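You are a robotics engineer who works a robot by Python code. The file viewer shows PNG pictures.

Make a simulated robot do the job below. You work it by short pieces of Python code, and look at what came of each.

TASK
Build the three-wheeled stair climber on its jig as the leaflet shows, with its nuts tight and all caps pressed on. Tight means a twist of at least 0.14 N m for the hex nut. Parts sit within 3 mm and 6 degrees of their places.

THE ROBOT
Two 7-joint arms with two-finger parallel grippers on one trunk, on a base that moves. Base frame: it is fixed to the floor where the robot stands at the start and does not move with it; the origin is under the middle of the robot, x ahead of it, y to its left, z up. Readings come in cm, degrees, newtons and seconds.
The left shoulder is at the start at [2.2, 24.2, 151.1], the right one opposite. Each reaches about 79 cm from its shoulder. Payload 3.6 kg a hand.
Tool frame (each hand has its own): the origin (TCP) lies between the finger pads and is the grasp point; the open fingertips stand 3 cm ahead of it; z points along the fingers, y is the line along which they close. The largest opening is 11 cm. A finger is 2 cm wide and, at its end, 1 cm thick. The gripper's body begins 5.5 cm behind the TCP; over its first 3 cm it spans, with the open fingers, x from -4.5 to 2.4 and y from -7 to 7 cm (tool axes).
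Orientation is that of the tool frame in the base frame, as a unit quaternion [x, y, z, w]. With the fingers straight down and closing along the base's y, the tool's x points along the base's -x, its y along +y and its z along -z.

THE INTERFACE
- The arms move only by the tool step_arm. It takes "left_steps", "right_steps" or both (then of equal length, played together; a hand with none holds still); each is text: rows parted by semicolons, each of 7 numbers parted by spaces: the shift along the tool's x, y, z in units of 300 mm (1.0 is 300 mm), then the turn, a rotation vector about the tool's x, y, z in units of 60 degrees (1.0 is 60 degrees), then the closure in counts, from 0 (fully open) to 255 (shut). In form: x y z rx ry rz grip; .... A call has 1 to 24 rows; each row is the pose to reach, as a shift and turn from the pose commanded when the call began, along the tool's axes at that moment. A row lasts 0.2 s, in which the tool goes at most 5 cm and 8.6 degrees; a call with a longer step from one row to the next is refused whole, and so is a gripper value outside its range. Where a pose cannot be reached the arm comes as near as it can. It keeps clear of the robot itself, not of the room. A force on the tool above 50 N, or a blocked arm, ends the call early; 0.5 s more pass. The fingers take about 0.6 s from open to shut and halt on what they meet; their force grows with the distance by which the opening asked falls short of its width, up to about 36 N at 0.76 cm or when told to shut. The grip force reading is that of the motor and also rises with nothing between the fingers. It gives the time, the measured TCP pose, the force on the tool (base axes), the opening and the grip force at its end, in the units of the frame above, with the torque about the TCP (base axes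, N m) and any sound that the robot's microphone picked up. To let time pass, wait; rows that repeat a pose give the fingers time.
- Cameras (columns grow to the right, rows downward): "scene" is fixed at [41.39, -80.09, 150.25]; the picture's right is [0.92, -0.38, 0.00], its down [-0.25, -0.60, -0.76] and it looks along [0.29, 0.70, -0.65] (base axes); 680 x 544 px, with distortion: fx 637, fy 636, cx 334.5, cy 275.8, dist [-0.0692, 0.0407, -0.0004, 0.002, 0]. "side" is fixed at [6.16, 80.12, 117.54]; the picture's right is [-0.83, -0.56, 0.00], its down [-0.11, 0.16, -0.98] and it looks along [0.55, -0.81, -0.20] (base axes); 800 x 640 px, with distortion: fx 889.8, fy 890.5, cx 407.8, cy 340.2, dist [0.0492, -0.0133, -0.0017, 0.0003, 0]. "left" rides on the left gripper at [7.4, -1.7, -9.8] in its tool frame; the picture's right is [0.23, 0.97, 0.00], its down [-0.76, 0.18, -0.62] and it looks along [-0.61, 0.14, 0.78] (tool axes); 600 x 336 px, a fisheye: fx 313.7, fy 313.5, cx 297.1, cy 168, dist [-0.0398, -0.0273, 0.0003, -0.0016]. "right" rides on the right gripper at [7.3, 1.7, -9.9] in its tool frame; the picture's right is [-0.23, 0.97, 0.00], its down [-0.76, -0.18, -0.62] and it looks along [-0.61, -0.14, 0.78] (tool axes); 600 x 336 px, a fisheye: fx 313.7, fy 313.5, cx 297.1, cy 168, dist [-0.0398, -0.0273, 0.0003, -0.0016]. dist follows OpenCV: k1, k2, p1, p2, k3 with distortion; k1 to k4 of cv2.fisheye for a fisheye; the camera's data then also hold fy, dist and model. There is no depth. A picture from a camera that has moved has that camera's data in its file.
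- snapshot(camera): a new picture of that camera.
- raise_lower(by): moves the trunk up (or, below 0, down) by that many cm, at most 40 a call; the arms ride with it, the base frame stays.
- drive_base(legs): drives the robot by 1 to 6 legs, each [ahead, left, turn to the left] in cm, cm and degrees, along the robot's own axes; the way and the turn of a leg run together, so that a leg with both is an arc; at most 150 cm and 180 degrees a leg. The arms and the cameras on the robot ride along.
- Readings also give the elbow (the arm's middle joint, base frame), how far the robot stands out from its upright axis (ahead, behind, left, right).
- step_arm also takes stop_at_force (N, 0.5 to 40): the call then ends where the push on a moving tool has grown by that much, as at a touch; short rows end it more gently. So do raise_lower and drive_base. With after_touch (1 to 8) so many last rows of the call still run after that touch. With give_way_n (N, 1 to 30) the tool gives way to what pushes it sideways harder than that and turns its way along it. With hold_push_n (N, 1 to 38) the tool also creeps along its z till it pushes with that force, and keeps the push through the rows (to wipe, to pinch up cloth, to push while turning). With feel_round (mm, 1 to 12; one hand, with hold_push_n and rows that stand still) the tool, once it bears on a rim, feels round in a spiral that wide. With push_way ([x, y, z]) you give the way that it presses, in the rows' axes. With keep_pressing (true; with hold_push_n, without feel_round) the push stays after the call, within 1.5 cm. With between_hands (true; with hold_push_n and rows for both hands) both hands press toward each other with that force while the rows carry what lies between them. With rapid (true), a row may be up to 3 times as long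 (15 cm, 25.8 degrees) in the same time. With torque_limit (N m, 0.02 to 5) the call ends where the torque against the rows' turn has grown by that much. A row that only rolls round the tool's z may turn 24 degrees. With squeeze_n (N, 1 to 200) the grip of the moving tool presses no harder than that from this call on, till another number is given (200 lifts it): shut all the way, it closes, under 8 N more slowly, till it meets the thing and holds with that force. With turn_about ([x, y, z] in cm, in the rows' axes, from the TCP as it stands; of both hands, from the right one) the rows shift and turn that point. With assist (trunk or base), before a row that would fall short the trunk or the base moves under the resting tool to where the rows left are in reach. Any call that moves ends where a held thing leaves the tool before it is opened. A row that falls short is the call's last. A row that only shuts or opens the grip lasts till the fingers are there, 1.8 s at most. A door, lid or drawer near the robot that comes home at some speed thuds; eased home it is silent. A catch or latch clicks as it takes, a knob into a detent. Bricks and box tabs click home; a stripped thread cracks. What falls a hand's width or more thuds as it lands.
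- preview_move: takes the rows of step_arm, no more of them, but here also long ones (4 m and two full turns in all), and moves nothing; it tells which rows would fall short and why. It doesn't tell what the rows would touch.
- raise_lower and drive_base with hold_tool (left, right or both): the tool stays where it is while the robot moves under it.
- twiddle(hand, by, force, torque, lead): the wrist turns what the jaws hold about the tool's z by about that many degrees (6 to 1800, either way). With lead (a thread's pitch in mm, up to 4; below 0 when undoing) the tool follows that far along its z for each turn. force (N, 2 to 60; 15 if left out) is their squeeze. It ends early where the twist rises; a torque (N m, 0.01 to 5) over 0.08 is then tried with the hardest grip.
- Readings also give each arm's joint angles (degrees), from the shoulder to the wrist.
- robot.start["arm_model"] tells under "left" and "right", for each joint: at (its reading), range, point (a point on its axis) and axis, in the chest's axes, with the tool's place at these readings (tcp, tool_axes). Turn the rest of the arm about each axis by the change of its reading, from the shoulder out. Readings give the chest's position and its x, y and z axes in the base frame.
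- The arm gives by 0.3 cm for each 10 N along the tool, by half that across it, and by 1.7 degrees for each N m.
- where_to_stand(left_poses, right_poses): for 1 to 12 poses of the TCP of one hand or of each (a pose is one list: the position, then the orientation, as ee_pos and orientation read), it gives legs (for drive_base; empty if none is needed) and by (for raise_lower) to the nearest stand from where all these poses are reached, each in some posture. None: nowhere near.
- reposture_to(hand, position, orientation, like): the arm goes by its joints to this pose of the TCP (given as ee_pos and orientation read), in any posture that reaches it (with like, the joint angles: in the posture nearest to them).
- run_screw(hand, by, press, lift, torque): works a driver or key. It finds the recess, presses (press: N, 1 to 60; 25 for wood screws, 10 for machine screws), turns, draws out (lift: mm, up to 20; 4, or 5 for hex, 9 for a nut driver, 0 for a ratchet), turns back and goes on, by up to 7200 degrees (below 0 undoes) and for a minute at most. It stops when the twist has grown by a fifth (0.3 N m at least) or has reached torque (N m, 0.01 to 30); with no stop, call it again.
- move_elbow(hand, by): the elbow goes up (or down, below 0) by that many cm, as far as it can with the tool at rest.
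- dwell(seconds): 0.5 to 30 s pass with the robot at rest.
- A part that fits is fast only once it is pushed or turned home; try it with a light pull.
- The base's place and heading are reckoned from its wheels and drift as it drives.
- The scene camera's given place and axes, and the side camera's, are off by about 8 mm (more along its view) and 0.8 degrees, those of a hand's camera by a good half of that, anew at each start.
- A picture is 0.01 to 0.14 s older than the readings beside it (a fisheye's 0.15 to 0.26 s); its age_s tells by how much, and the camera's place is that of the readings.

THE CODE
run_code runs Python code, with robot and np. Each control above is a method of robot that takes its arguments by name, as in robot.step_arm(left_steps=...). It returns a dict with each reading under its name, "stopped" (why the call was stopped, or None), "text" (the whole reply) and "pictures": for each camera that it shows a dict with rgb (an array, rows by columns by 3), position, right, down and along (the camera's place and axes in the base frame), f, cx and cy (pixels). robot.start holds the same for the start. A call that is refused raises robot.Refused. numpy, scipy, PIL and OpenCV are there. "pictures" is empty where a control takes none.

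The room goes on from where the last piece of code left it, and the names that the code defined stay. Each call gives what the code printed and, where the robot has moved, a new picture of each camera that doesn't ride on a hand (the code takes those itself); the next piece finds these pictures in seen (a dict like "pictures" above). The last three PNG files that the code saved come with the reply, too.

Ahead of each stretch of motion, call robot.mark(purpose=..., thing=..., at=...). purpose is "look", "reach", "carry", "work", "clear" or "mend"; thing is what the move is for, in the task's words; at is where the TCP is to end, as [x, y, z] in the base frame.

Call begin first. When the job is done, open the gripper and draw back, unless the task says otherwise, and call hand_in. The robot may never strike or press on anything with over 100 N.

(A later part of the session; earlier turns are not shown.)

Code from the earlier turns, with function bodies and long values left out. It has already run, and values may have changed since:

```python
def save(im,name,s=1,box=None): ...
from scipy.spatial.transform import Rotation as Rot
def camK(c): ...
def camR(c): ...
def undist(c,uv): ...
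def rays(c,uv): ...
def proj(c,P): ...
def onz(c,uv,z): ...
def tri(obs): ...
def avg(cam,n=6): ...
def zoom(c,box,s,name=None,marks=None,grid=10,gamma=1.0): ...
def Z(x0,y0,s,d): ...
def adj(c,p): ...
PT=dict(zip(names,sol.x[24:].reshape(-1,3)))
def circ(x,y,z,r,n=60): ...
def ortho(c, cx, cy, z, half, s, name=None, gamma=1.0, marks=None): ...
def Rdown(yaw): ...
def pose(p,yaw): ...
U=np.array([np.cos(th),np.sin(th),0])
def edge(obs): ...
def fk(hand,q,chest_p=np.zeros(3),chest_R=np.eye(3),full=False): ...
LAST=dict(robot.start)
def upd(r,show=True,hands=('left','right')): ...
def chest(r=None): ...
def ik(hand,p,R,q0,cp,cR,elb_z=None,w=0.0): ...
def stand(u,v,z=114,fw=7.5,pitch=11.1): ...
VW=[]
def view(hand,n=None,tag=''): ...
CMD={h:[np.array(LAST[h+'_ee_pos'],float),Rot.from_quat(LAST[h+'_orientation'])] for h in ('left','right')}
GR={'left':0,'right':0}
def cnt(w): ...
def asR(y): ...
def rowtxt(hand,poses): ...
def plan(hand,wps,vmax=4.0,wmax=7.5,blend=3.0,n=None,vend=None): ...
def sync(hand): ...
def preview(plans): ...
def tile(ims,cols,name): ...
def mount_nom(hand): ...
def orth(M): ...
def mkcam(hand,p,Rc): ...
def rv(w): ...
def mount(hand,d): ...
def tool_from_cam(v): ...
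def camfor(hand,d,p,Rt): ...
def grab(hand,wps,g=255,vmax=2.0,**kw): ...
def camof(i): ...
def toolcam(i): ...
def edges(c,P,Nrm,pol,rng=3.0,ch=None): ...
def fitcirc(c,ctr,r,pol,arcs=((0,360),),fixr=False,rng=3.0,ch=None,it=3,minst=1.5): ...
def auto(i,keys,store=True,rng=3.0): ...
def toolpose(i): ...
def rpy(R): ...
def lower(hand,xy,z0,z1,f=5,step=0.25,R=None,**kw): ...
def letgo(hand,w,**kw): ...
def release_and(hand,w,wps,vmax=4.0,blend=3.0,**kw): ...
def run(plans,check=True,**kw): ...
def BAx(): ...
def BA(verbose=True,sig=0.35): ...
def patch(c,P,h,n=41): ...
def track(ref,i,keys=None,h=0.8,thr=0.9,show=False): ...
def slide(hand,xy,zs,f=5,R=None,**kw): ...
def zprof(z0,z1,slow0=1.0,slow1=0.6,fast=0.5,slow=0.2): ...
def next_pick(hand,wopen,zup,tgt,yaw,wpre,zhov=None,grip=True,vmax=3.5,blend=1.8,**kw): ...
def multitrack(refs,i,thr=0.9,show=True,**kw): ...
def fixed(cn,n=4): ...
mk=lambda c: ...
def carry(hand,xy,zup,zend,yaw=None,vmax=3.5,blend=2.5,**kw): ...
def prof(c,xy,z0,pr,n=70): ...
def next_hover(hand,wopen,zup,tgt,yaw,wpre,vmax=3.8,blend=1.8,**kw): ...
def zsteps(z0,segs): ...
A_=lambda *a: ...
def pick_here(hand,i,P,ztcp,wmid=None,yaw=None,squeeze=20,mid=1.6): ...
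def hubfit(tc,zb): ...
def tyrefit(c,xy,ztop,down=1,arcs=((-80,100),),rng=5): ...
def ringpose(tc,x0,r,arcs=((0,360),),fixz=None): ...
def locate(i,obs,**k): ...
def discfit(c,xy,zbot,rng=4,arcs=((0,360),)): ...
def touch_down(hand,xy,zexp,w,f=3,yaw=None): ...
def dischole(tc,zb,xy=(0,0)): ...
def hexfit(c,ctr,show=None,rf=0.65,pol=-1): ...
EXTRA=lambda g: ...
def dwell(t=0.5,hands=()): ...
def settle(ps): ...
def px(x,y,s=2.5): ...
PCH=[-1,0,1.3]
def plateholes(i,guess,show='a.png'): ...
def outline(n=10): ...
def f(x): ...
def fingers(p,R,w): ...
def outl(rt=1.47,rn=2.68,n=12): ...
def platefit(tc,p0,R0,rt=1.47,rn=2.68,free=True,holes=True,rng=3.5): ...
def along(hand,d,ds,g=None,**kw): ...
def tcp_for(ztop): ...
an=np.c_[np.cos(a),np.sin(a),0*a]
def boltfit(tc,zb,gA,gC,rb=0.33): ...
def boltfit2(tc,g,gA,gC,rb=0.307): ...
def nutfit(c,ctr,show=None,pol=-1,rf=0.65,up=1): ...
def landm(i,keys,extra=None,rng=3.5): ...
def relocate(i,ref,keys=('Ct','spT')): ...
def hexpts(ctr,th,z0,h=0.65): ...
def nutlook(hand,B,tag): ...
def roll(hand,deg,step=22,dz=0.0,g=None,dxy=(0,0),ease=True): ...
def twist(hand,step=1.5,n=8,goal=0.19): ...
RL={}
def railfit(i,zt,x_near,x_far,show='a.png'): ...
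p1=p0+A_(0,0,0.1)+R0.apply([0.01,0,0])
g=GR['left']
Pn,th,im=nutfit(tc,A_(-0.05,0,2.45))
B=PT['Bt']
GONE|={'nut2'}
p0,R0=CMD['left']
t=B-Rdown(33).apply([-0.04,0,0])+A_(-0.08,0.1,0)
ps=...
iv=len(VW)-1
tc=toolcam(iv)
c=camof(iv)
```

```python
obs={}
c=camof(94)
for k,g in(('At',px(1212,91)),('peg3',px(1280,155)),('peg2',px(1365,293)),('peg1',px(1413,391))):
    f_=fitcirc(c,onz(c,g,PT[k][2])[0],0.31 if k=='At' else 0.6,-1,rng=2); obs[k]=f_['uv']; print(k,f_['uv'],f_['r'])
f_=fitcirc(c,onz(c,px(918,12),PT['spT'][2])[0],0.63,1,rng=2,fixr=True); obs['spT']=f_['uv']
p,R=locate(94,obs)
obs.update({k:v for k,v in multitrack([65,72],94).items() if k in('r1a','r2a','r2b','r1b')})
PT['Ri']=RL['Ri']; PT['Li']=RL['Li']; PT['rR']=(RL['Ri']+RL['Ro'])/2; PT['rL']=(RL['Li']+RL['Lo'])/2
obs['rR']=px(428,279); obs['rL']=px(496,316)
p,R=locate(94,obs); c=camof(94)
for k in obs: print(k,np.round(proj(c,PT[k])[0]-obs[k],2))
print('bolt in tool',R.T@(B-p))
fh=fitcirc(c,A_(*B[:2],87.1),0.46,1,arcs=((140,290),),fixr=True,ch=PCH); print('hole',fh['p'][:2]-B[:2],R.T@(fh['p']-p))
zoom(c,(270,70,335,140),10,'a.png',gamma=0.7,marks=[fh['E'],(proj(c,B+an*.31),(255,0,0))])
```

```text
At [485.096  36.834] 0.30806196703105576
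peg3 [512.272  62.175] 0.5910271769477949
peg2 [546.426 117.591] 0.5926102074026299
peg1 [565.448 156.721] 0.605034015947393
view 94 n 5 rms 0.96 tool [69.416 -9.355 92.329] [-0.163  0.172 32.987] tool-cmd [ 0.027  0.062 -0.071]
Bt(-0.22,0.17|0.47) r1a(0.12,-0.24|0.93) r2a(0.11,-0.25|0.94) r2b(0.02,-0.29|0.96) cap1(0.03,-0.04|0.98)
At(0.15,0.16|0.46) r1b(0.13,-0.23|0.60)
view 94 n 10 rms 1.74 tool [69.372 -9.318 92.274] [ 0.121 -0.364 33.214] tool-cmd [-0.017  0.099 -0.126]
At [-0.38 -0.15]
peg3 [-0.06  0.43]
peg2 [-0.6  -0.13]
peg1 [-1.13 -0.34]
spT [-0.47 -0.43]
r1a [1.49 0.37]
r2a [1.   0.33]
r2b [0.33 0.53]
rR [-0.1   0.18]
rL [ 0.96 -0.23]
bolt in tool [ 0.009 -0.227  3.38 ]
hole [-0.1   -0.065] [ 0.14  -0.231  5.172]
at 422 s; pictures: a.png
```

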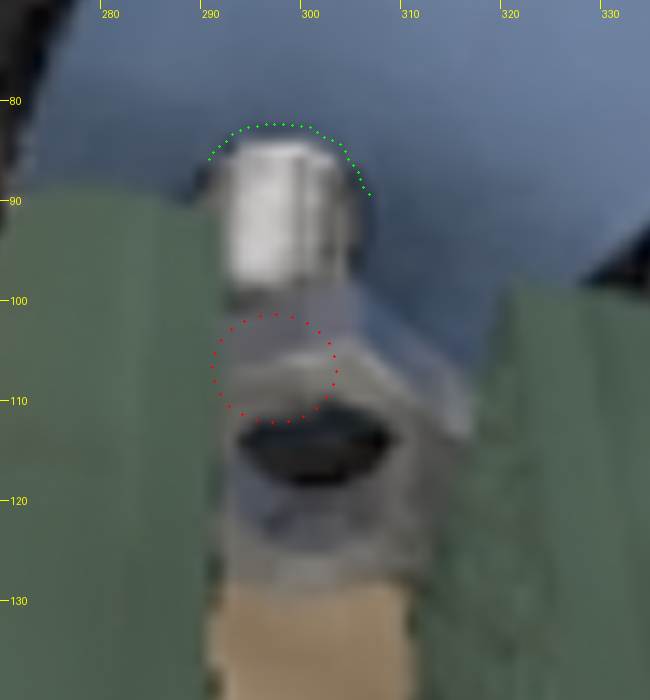

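```python
p0,R0=CMD['left']; d=R0.apply([0.06,-0.22,0])
r=run({'left':[(p0+d*0.6,R0,255),(p0+d+A_(0,0,-.1),R0,255),(p0+d+A_(0,0,-.15),R0,255),(p0+d+A_(0,0,-.15),R0,255)]})
v=view('left',n=12,tag='nut2 near B 2'); iv=len(VW)-1
p,R=relocate(iv,94); c=camof(iv); bt=R.T@(B-p); print('bolt in tool',bt)
fh=fitcirc(c,A_(*B[:2],87.1),0.46,1,arcs=((140,290),),fixr=True,ch=PCH); ht=R.T@(fh['p']-p); print('hole',fh['p'][:2]-B[:2],ht)
zoom(c,(270,70,335,140),10,'a.png',gamma=0.7,marks=[fh['E'],(proj(c,B+an*.31),(255,0,0))])
```

```text
t 422.5 stopped: None
  left [69.4, -9.51, 92.25] rpy [-0.19  0.18 33.24] F [0.3, 0.5, -0.1] T [0.01, 0.03, -0.03] open 1.22 gf 17.4 elb [55.0, 12.03, 124.38] q [124.4, -0.2, -122.9, 89.1, 137.3, -70.8, 114.5]
   ["left joints allow a turn about the tool's z of: [330.0, -80.0]"]
   meas-cmd [-0.058  0.125  0.   ]
view 95 left nut2 near B 2 [ 64.23 -15.02 102.01] [69.4  -9.51 92.25]
view 95 n 9 rms 1.62 tool [69.469 -9.521 92.15 ] [-0.023 -0.272 33.147] tool-cmd [ 0.011  0.113 -0.1  ]
bolt in tool [-0.026  0.005  3.256]
hole [-0.115 -0.001] [0.079 0.068 5.05 ]
at 423 s; pictures: scene, side, a.png
```

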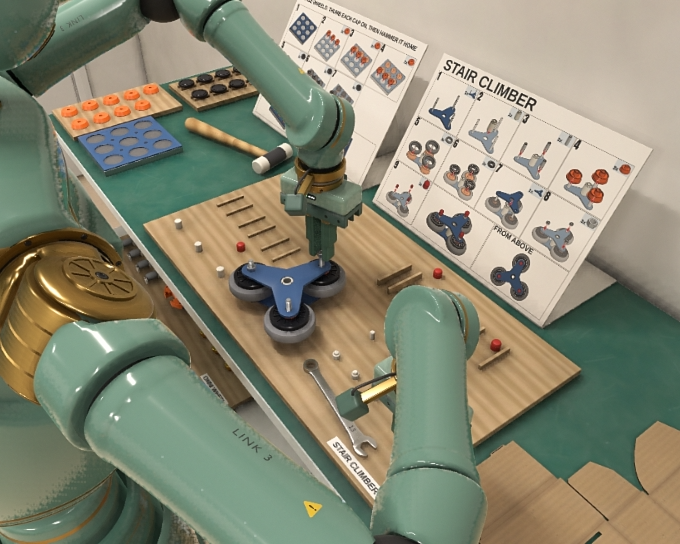

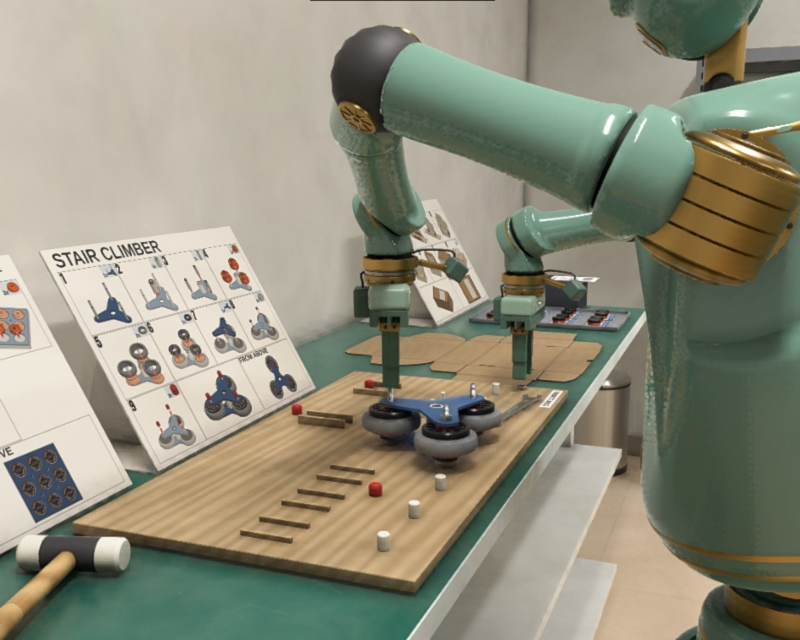

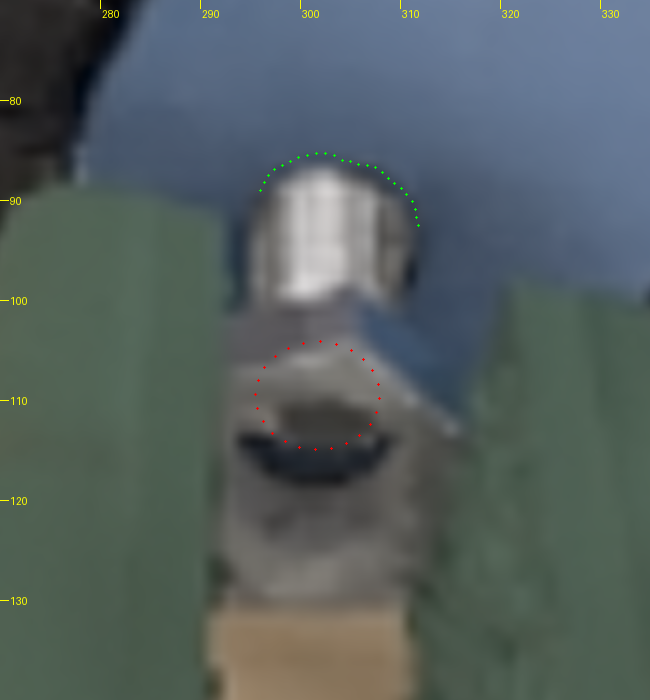

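```python
p0,R0=CMD['left']; xy=(p0+R0.apply([0.0,0.02,0]))[:2]
r=slide('left',xy,zsteps(p0[2],[(91.6,.09),(90.5,.14)]),f=4)
iv,ims=nutlook('left',B,'nut2 on B'); tile(ims,3,'a.png')
p,R=relocate(iv,94); print('bolt in tool',R.T@(B-p))
```

```text
t 426.3 stopped: stopped in row 16 (left hand): the force on the tool changed by as much as was asked; the commanded pose now lies on the row's line, as far along as the tool got
  left [69.43, -9.61, 90.68] rpy [-0.04  0.25 33.24] F [-1.9, 0.5, 1.0] T [0.05, 0.02, -0.06] open 1.22 gf 17.6 elb [55.48, 12.02, 123.21] q [122.6, -0.6, -123.7, 88.7, 135.4, -69.4, 114.5]
   ["left joints allow a turn about the tool's z of: [330.0, -80.0]", "stopped in row 16 (left hand): the force on the tool changed by as much as was asked; the commanded pose now lies on the row's line, as far along as the tool got"]
   meas-cmd [-0.017  0.008  0.18 ]
view 96 left nut2 on B [ 64.19 -14.92 100.51] [69.43 -9.61 90.68]
view 96 n 8 rms 1.44 tool [69.441 -9.403 90.642] [-0.27  -0.005 32.981] tool-cmd [-0.006  0.215 -0.008]
bolt in tool [-0.    -0.103  1.749]
at 426 s; pictures: scene, side, a.png
```

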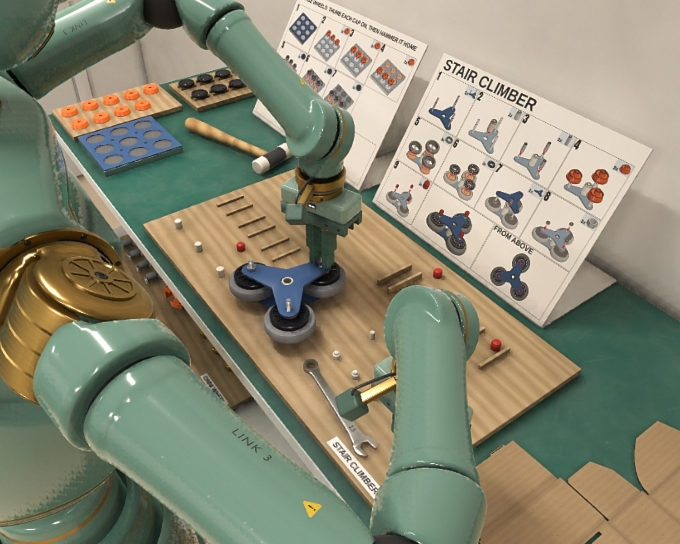

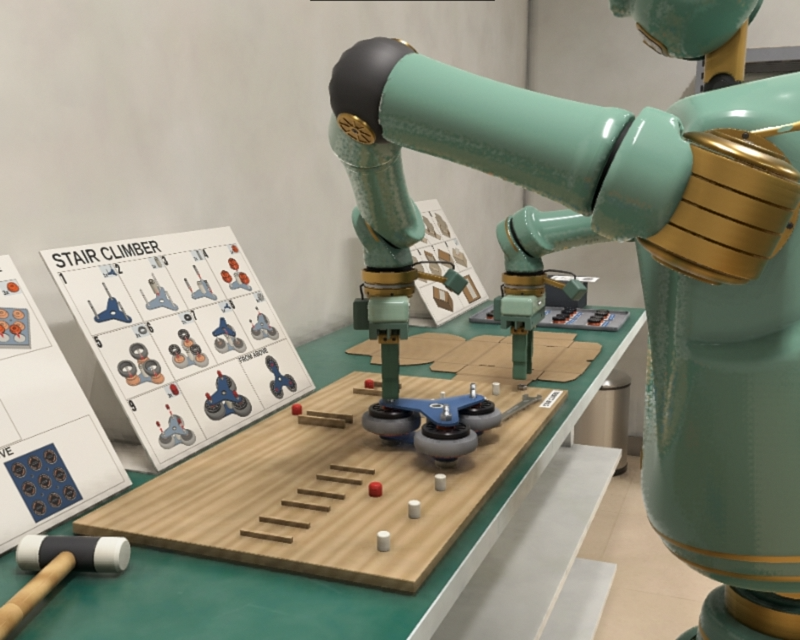

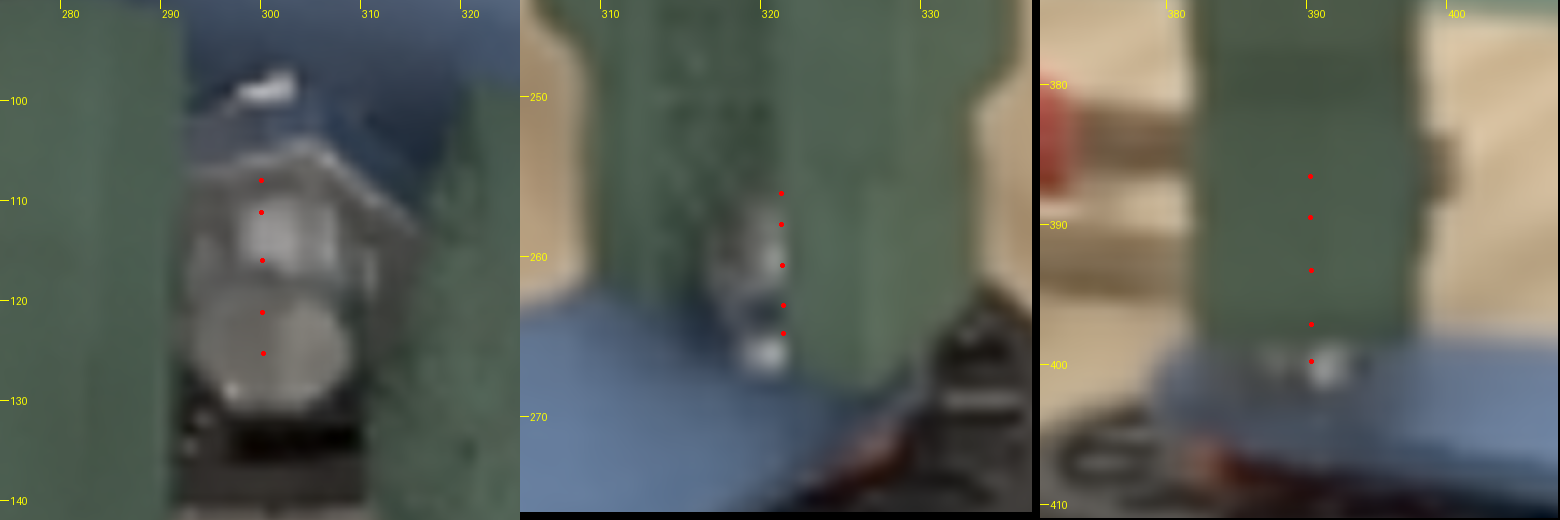

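```python
def rollrows(deg,dz,g,step=22.5,pre=(),post=()):
    N=int(np.ceil(abs(deg)/step))+1; w=np.ones(N); w[0]=w[-1]=0.5; s=np.cumsum(w)/w.sum()
    rows=[(0,0,gg) for gg in pre]+[(dz*t,deg*t,g) for t in s]+[(dz,deg,gg) for gg in post]
    return '; '.join('0 0 %.5f 0 0 %.5f %d'%(z/30,a/60,gg) for z,a,gg in rows)
def stroke(hand,deg,lim=0.18,step=22.5,lead=0.125,**kw):
    t=rollrows(deg,lead*deg/360,255,step)
    pv=robot.preview_move(**{hand+'_steps':t})['text']
    if 'every row is in reach' not in pv: raise RuntimeError(pv)
    R0=Rot.from_quat(LAST[hand+'_orientation'])
    r=upd(robot.step_arm(**{hand+'_steps':t},torque_limit=lim,**kw),hands=(hand,)); sync(hand); GR[hand]=255
    return r
def backstroke(hand,deg,dz=0.0,sq=18,w=2.2):
    t=rollrows(-deg,dz,cnt(w),pre=(cnt(w),),post=(255,))
    pv=robot.preview_move(**{hand+'_steps':t})['text']
    if 'every row is in reach' not in pv: raise RuntimeError(pv)
    r=upd(robot.step_arm(**{hand+'_steps':t},squeeze_n=sq),hands=(hand,)); sync(hand); GR[hand]=255
    return r
robot.mark(purpose='work',thing='hex nut',at=[B[0],B[1],90.3])
r=stroke('left',300)
iv,ims=nutlook('left',B,'nut2 stroke 1'); tile(ims,3,'a.png')
```

```text
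t 429.6 stopped: None
  left [69.56, -9.59, 90.51] rpy [-0.16  0.   92.92] F [2.0, 1.2, 2.2] T [0.01, -0.03, 0.04] open 1.22 gf 18.3 elb [55.14, 15.23, 104.86] q [83.8, 6.3, -75.5, 89.0, 116.9, -126.7, -156.4]
   ["left joints allow a turn about the tool's z of: [30.0, -360.0]"]
view 97 left nut2 stroke 1 [ 71.55 -16.8  100.46] [69.56 -9.59 90.51]
at 430 s; pictures: scene, side, a.png
```

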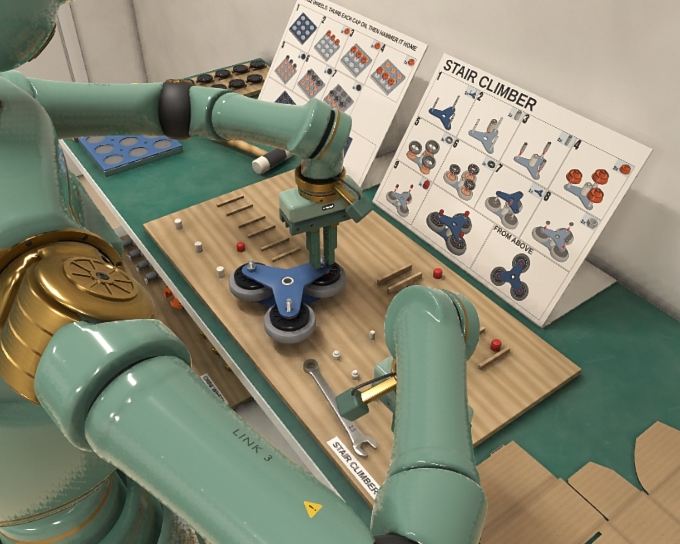

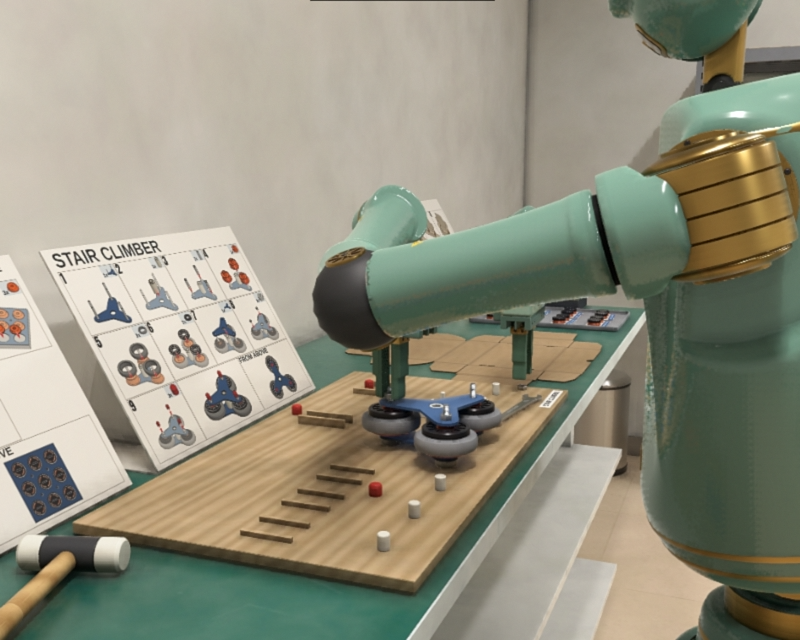

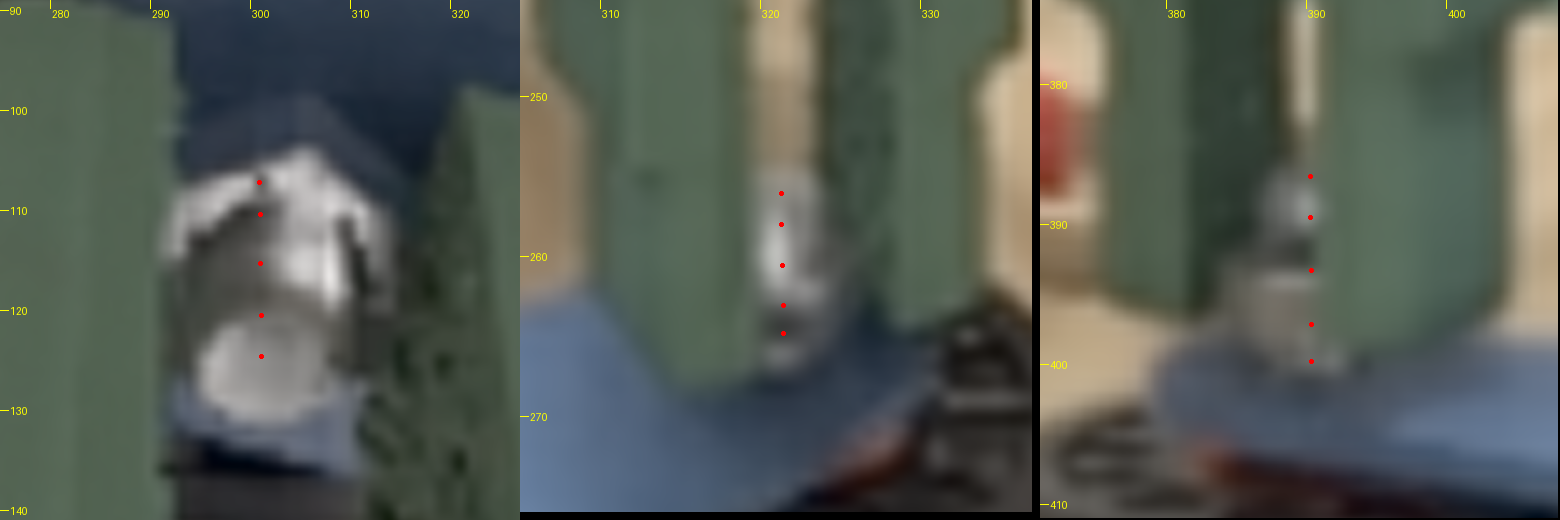

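```python
def rundown(hand,n,deg=240,first_dz=-0.08):
    tot=0
    for k in range(n):
        r=backstroke(hand,deg,dz=first_dz if k==0 else 0.0)
        if r['stopped'] or not 1.1<r[hand+'_opening']<1.5: print('check grip'); return tot,False
        r=stroke(hand,deg); tot+=deg
        if r['stopped']: return tot,True
        if np.linalg.norm(r[hand+'_force'])>9: print('check force'); return tot,False
    return tot,False
print(rundown('left',3))
iv,ims=nutlook('left',B,'nut2 stroke 4'); tile(ims,3,'a.png')
```

```text
t 433.5 stopped: None
  left [69.42, -9.59, 90.77] rpy [  0.11   0.03 -26.6 ] F [1.5, 0.7, 1.9] T [-0.03, -0.05, 0.0] open 1.23 gf 16.8 elb [56.13, 14.29, 119.72] q [114.2, 4.1, -112.5, 89.1, 127.6, -82.0, 63.7]
   ["left joints allow a turn about the tool's z of: [270.0, -140.0]"]
t 436.4 stopped: None
  left [69.4, -9.59, 90.74] rpy [-0.07  0.25 93.16] F [0.4, -0.6, 1.9] T [-0.06, -0.04, -0.03] open 1.22 gf 17.3 elb [54.95, 14.9, 104.46] q [83.5, 6.2, -75.0, 89.1, 117.0, -127.2, -156.0]
   ["left joints allow a turn about the tool's z of: [30.0, -360.0]"]
t 440.7 stopped: None
  left [69.41, -9.55, 90.78] rpy [  0.     0.   -26.71] F [-1.4, 1.2, 0.9] T [0.02, 0.06, -0.06] open 1.22 gf 17.0 elb [55.91, 14.41, 118.85] q [113.7, 4.2, -112.1, 88.9, 127.4, -82.5, 63.8]
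   ["left joints allow a turn about the tool's z of: [270.0, -140.0]"]
t 443.6 stopped: None
  left [69.57, -9.46, 90.68] rpy [-0.24  0.09 92.92] F [1.4, 0.4, 1.2] T [0.0, 0.05, -0.02] open 1.22 gf 16.6 elb [55.11, 15.32, 104.81] q [83.5, 6.2, -75.1, 89.1, 116.9, -127.5, -156.0]
   ["left joints allow a turn about the tool's z of: [30.0, -360.0]"]
t 447.5 stopped: None
  left [69.5, -9.57, 90.7] rpy [ -0.16   0.2  -26.6 ] F [1.4, 0.3, 1.1] T [-0.01, -0.04, -0.02] open 1.23 gf 16.5 elb [56.15, 14.51, 118.85] q [113.6, 4.2, -111.9, 88.6, 127.6, -82.6, 63.8]
   ["left joints allow a turn about the tool's z of: [270.0, -140.0]"]
t 450.3 stopped: None
  left [69.58, -9.49, 90.45] rpy [ 0.15 -0.33 93.16] F [2.6, 2.3, 1.0] T [0.01, -0.01, 0.02] open 1.22 gf 16.8 elb [55.11, 14.96, 104.54] q [83.6, 6.0, -75.3, 88.7, 117.1, -127.5, -155.8]
   ["left joints allow a turn about the tool's z of: [30.0, -360.0]"]
(720, False)
view 98 left nut2 stroke 4 [ 71.69 -16.89 100.28] [69.58 -9.49 90.45]
at 450 s; pictures: scene, side, a.png
```

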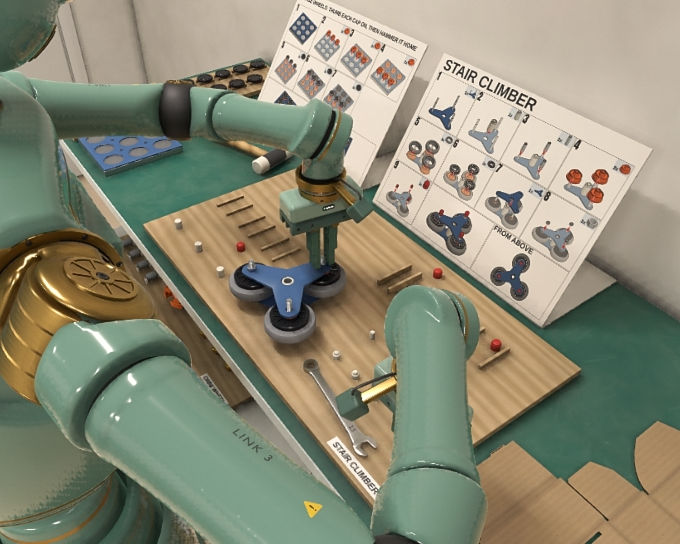

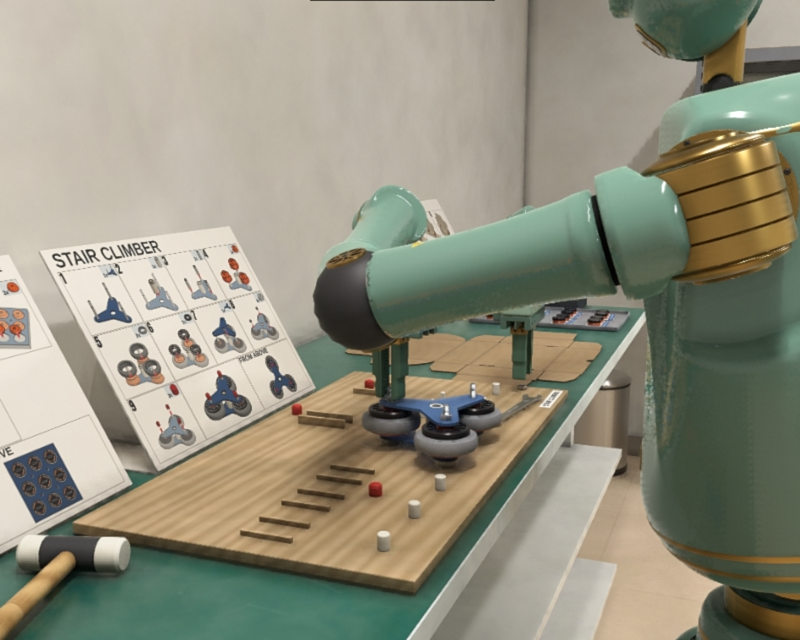

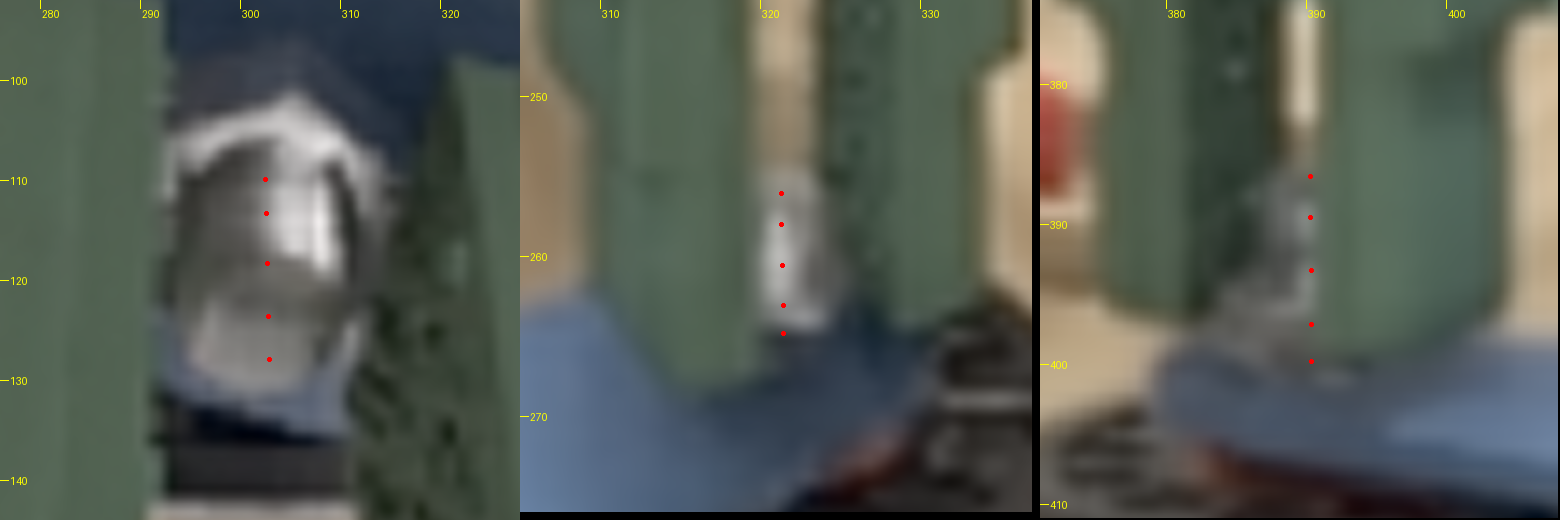

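```python
print(rundown('left',3,first_dz=0.13))
iv,ims=nutlook('left',B,'nut2 stroke n'); tile(ims,3,'a.png')
```

```text
t 454.2 stopped: None
  left [69.52, -9.53, 90.35] rpy [ -0.03   0.11 -26.6 ] F [0.0, 0.1, 0.2] T [0.01, 0.03, -0.01] open 1.23 gf 17.4 elb [56.42, 14.45, 118.41] q [113.2, 4.2, -112.0, 88.9, 126.8, -82.4, 64.0]
   ["left joints allow a turn about the tool's z of: [270.0, -140.0]"]
t 457.8 stopped: None
  left [69.45, -9.46, 90.43] rpy [-0.16  0.17 93.08] F [-1.1, 0.1, -0.3] T [-0.04, -0.01, -0.02] open 1.22 gf 17.0 elb [54.78, 15.09, 104.47] q [83.4, 6.1, -75.3, 88.9, 116.7, -127.0, -156.2]
   ["left joints allow a turn about the tool's z of: [30.0, -360.0]"]
t 461.8 stopped: None
  left [69.66, -9.38, 90.62] rpy [ -0.17  -0.28 -26.71] F [1.8, -0.7, -0.1] T [0.03, -0.03, 0.0] open 1.23 gf 16.6 elb [56.19, 14.6, 118.79] q [113.4, 4.3, -112.0, 88.8, 126.9, -82.3, 63.7]
   ["left joints allow a turn about the tool's z of: [270.0, -140.0]"]
t 465.3 stopped: None
  left [69.67, -9.66, 90.56] rpy [ 0.08  0.08 93.65] F [-2.3, -0.5, 1.0] T [0.01, 0.02, 0.07] open 1.41 gf 18.6 elb [54.96, 15.27, 104.33] q [83.5, 6.0, -75.4, 88.4, 116.8, -126.8, -156.2]
   ["left joints allow a turn about the tool's z of: [30.0, -360.0]"]
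t 469.5 stopped: None
  left [69.61, -9.44, 90.32] rpy [ -0.11  -0.03 -26.71] F [0.3, -1.0, 1.9] T [0.05, -0.09, -0.01] open 1.4 gf 18.0 elb [56.16, 14.5, 118.95] q [113.0, 4.3, -111.9, 88.7, 126.7, -82.5, 63.7]
   ["left joints allow a turn about the tool's z of: [270.0, -140.0]"]
t 473.7 stopped: None
  left [69.48, -9.54, 90.48] rpy [ 0.09  0.24 93.24] F [0.6, -0.4, 1.4] T [0.0, -0.03, 0.01] open 1.42 gf 18.2 elb [55.02, 15.28, 104.57] q [83.3, 6.2, -75.3, 88.7, 116.6, -126.8, -156.5]
   ["left joints allow a turn about the tool's z of: [30.0, -360.0]"]
(720, False)
view 99 left nut2 stroke n [ 71.62 -16.82 100.09] [69.48 -9.54 90.48]
at 474 s; pictures: scene, side, a.png
```

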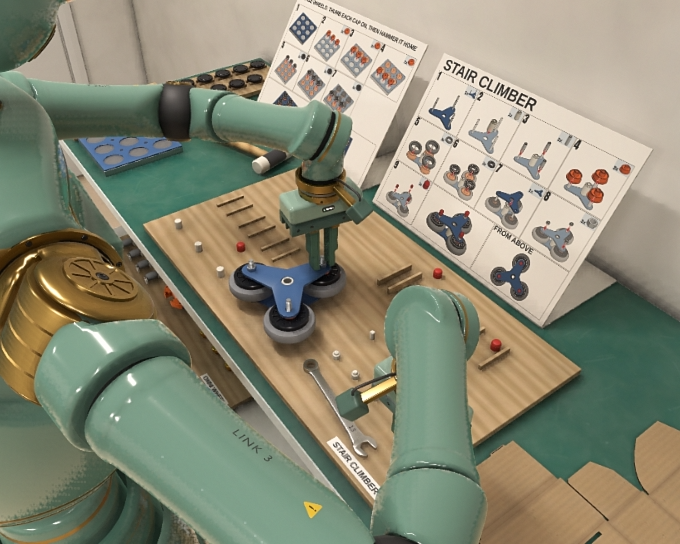

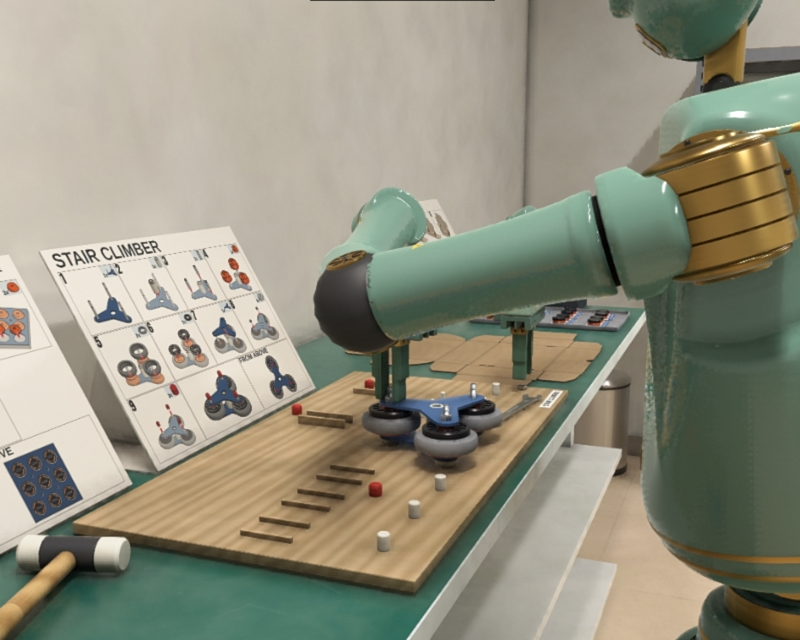

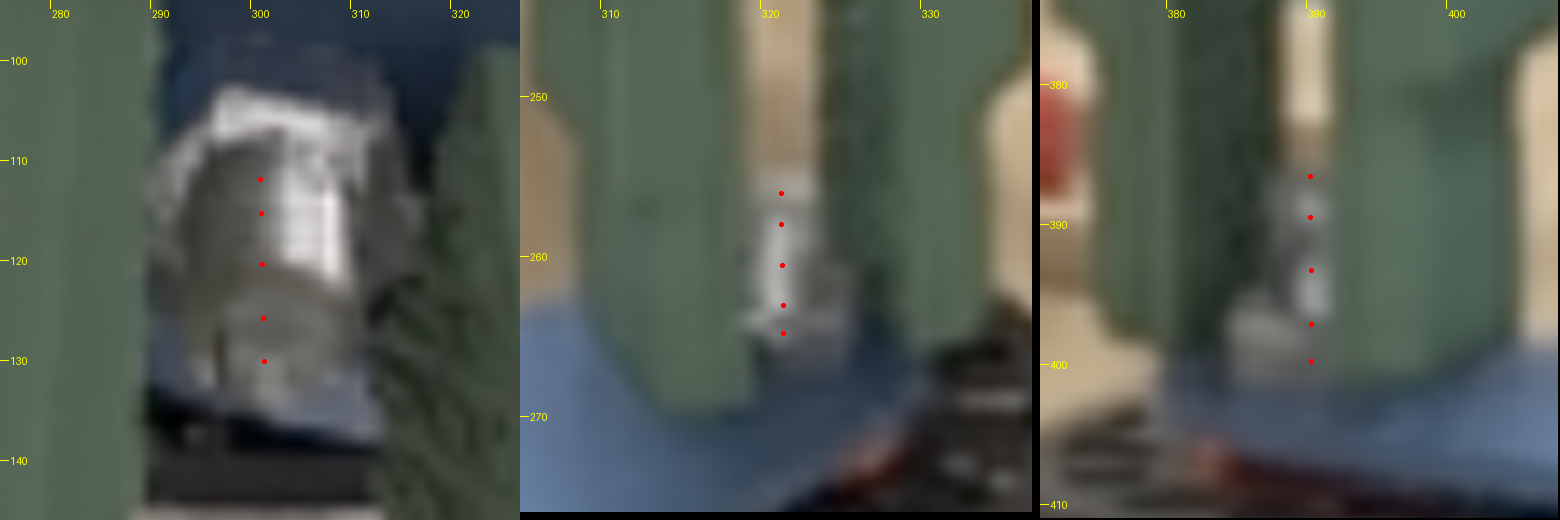

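```python
tc=toolcam(99); Q=onz(tc,np.array([[297,102.7],[312,105.5]]),2.65); d=Q[1]-Q[0]; ang=np.degrees(np.arctan2(d[1],d[0])); print(Q,ang)
back=90+(90-ang); print(back)
r=backstroke('left',back,dz=0.03,sq=200)
iv,ims=nutlook('left',B,'nut2 gripped hard'); tile(ims,3,'a.png')
```

```text
[[ 0.598 -0.389  2.65 ]
 [ 0.621  0.337  2.65 ]] 88.20306068111442
91.79693931888558
t 476.8 stopped: None
  left [69.53, -9.49, 90.43] rpy [   0.12    0.11 -175.07] F [0.7, -1.2, 4.6] T [0.0, 0.02, -0.14] open 1.24 gf 36.3 elb [56.08, 16.05, 109.78] q [94.6, 7.7, -89.2, 88.6, 118.5, -109.0, -72.3]
   ["left joints allow a turn about the tool's z of: [110.0, -290.0]"]
view 100 left nut2 gripped hard [ 76.75  -7.05 100.13] [69.53 -9.49 90.43]
at 477 s; pictures: scene, side, a.png
```

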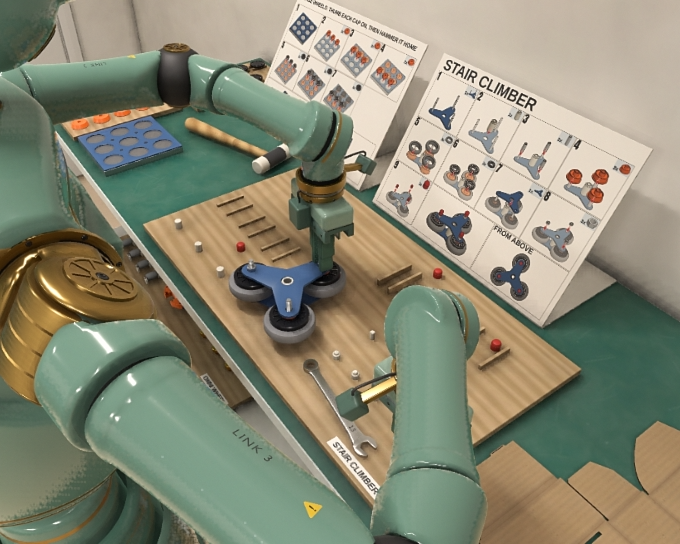

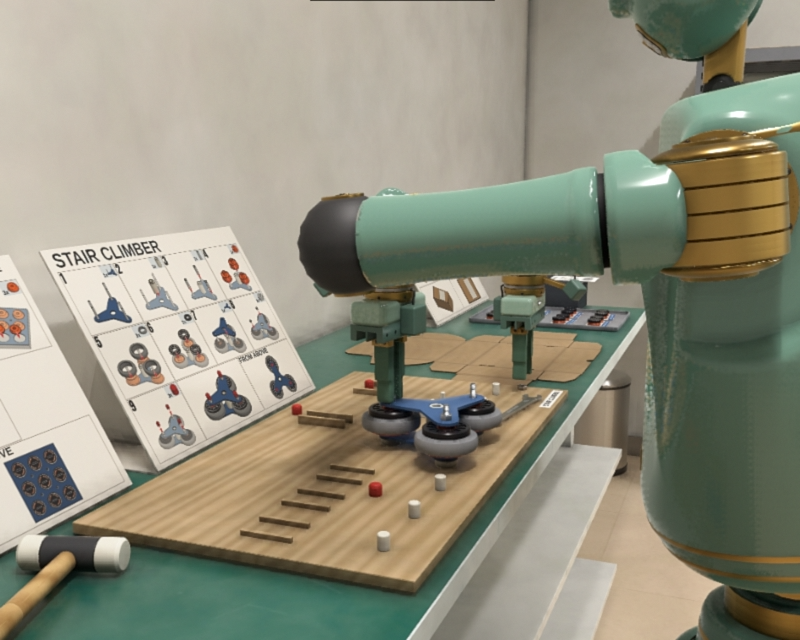

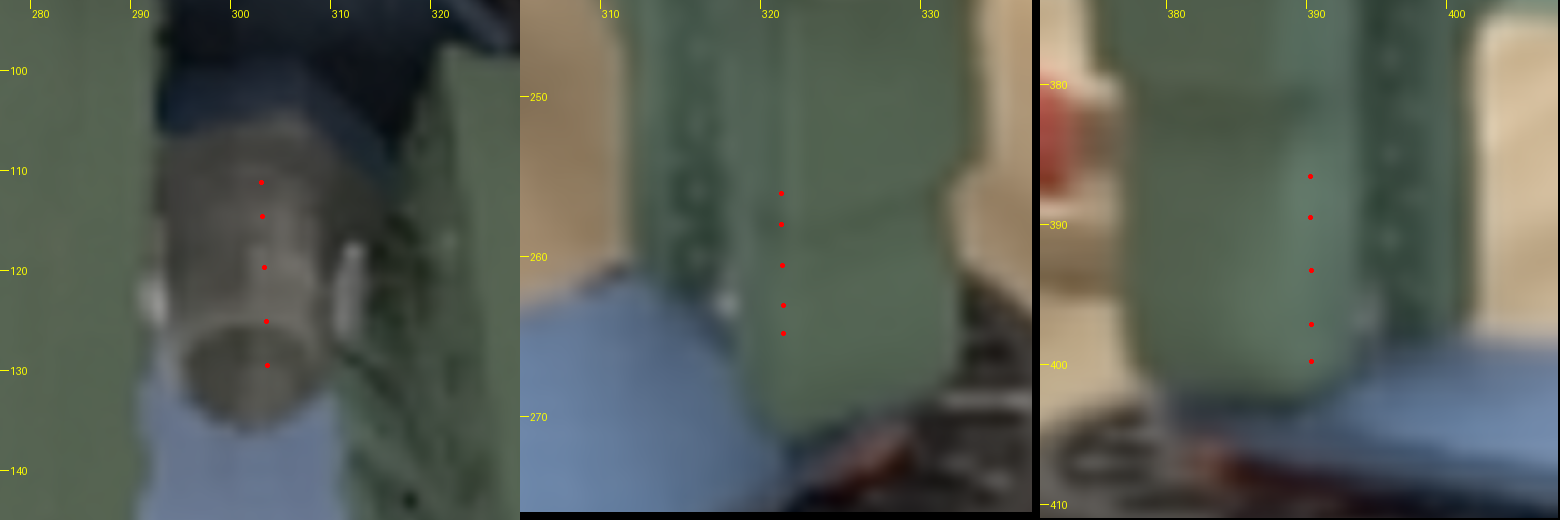

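```python
p0,R0=CMD['left']; R1=R0*Rot.from_rotvec([0,0,np.radians(4)]); p1=p0+A_(0,0,0.14)
r=run({'left':[(p1,R1,255)]})
twist('left',step=2.0,n=8,goal=0.26)
r=dwell(0.5,hands=('left',))
```

```text
t 477.3 stopped: None
  left [69.52, -9.49, 90.43] rpy [   0.11   -0.   -178.51] F [0.5, -0.9, -0.5] T [0.0, 0.01, 0.16] open 1.23 gf 36.4 elb [55.87, 16.29, 109.52] q [94.2, 7.7, -88.8, 88.7, 118.4, -109.5, -75.3]
   ["left joints allow a turn about the tool's z of: [120.0, -290.0]"]
   meas-cmd [-0.01  0.   -0.14]
0 Tz [0.04, -0.04, 0.17] F [1.7, -2.4, -0.1] open 1.23 q7 -77.1 None []
1 Tz [0.04, 0.02, 0.2] F [-1.5, -0.3, 1.6] open 1.23 q7 -79.2 None []
2 Tz [0.0, -0.03, 0.17] F [1.3, -1.9, -0.8] open 1.23 q7 -80.9 None []
3 Tz [0.0, 0.0, 0.23] F [1.3, -0.5, 0.4] open 1.23 q7 -82.9 None []
4 Tz [0.05, -0.04, 0.21] F [1.9, -0.8, 0.7] open 1.24 q7 -84.6 None []
5 Tz [-0.08, 0.03, 0.16] F [2.1, -0.8, 1.1] open 1.24 q7 -86.4 None []
6 Tz [0.0, -0.02, 0.24] F [2.5, 1.6, 1.6] open 1.24 q7 -88.3 None []
7 Tz [0.13, -0.03, 0.19] F [-0.2, 2.2, 0.5] open 1.24 q7 -89.9 None []
t 481.9 stopped: None
  left [69.51, -9.58, 90.43] rpy [ -0.11  -0.01 165.52] F [0.2, 2.1, -0.2] T [0.06, -0.02, 0.07] open 1.24 gf 35.4 elb [55.99, 15.93, 109.05] q [92.4, 7.4, -86.6, 88.5, 117.9, -112.4, -90.0]
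at 482 s; pictures: scene, side
```

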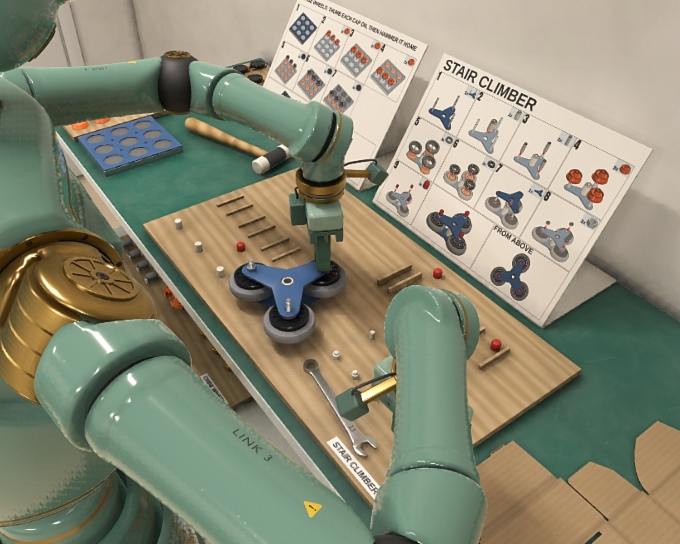

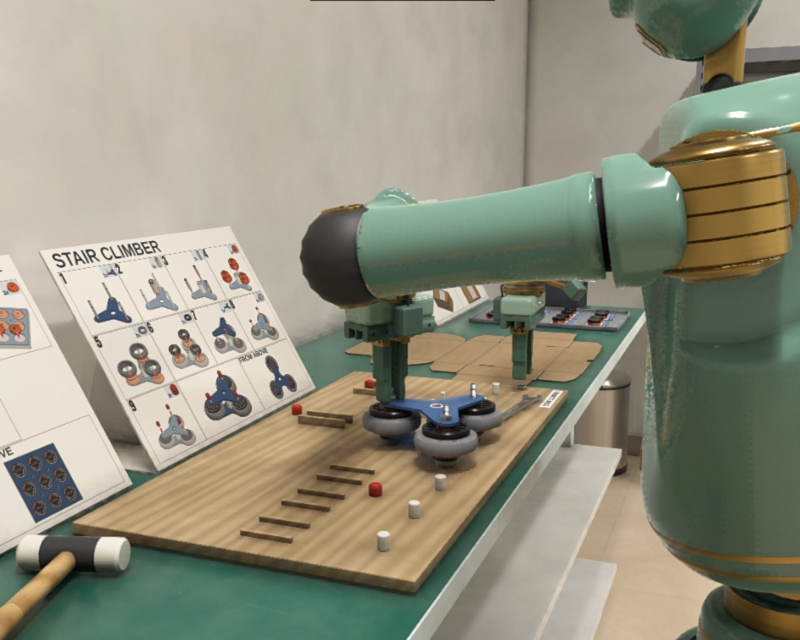

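```python
iv,ims0=nutlook('left',B,'nut2 mid nip')
log=twist('left',step=6.0,n=6,goal=0.29)
iv,ims=nutlook('left',B,'nut2 after nip'); tile([ims0[0],ims[0]],2,'a.png')
```

```text
view 101 left nut2 mid nip [ 77.31  -9.77 100.09] [69.51 -9.58 90.43]
0 Tz [0.01, -0.07, 0.23] F [1.1, -0.7, -0.5] open 1.24 q7 -95.9 None []
1 Tz [0.01, -0.01, 0.23] F [-0.1, -1.2, -0.2] open 1.24 q7 -101.1 None []
2 Tz [-0.01, -0.03, 0.3] F [2.1, -1.2, 0.1] open 1.24 q7 -106.8 None []
view 102 left nut2 after nip [ 76.75 -12.12 100.04] [69.52 -9.62 90.34]
at 484 s; pictures: scene, side, a.png
```

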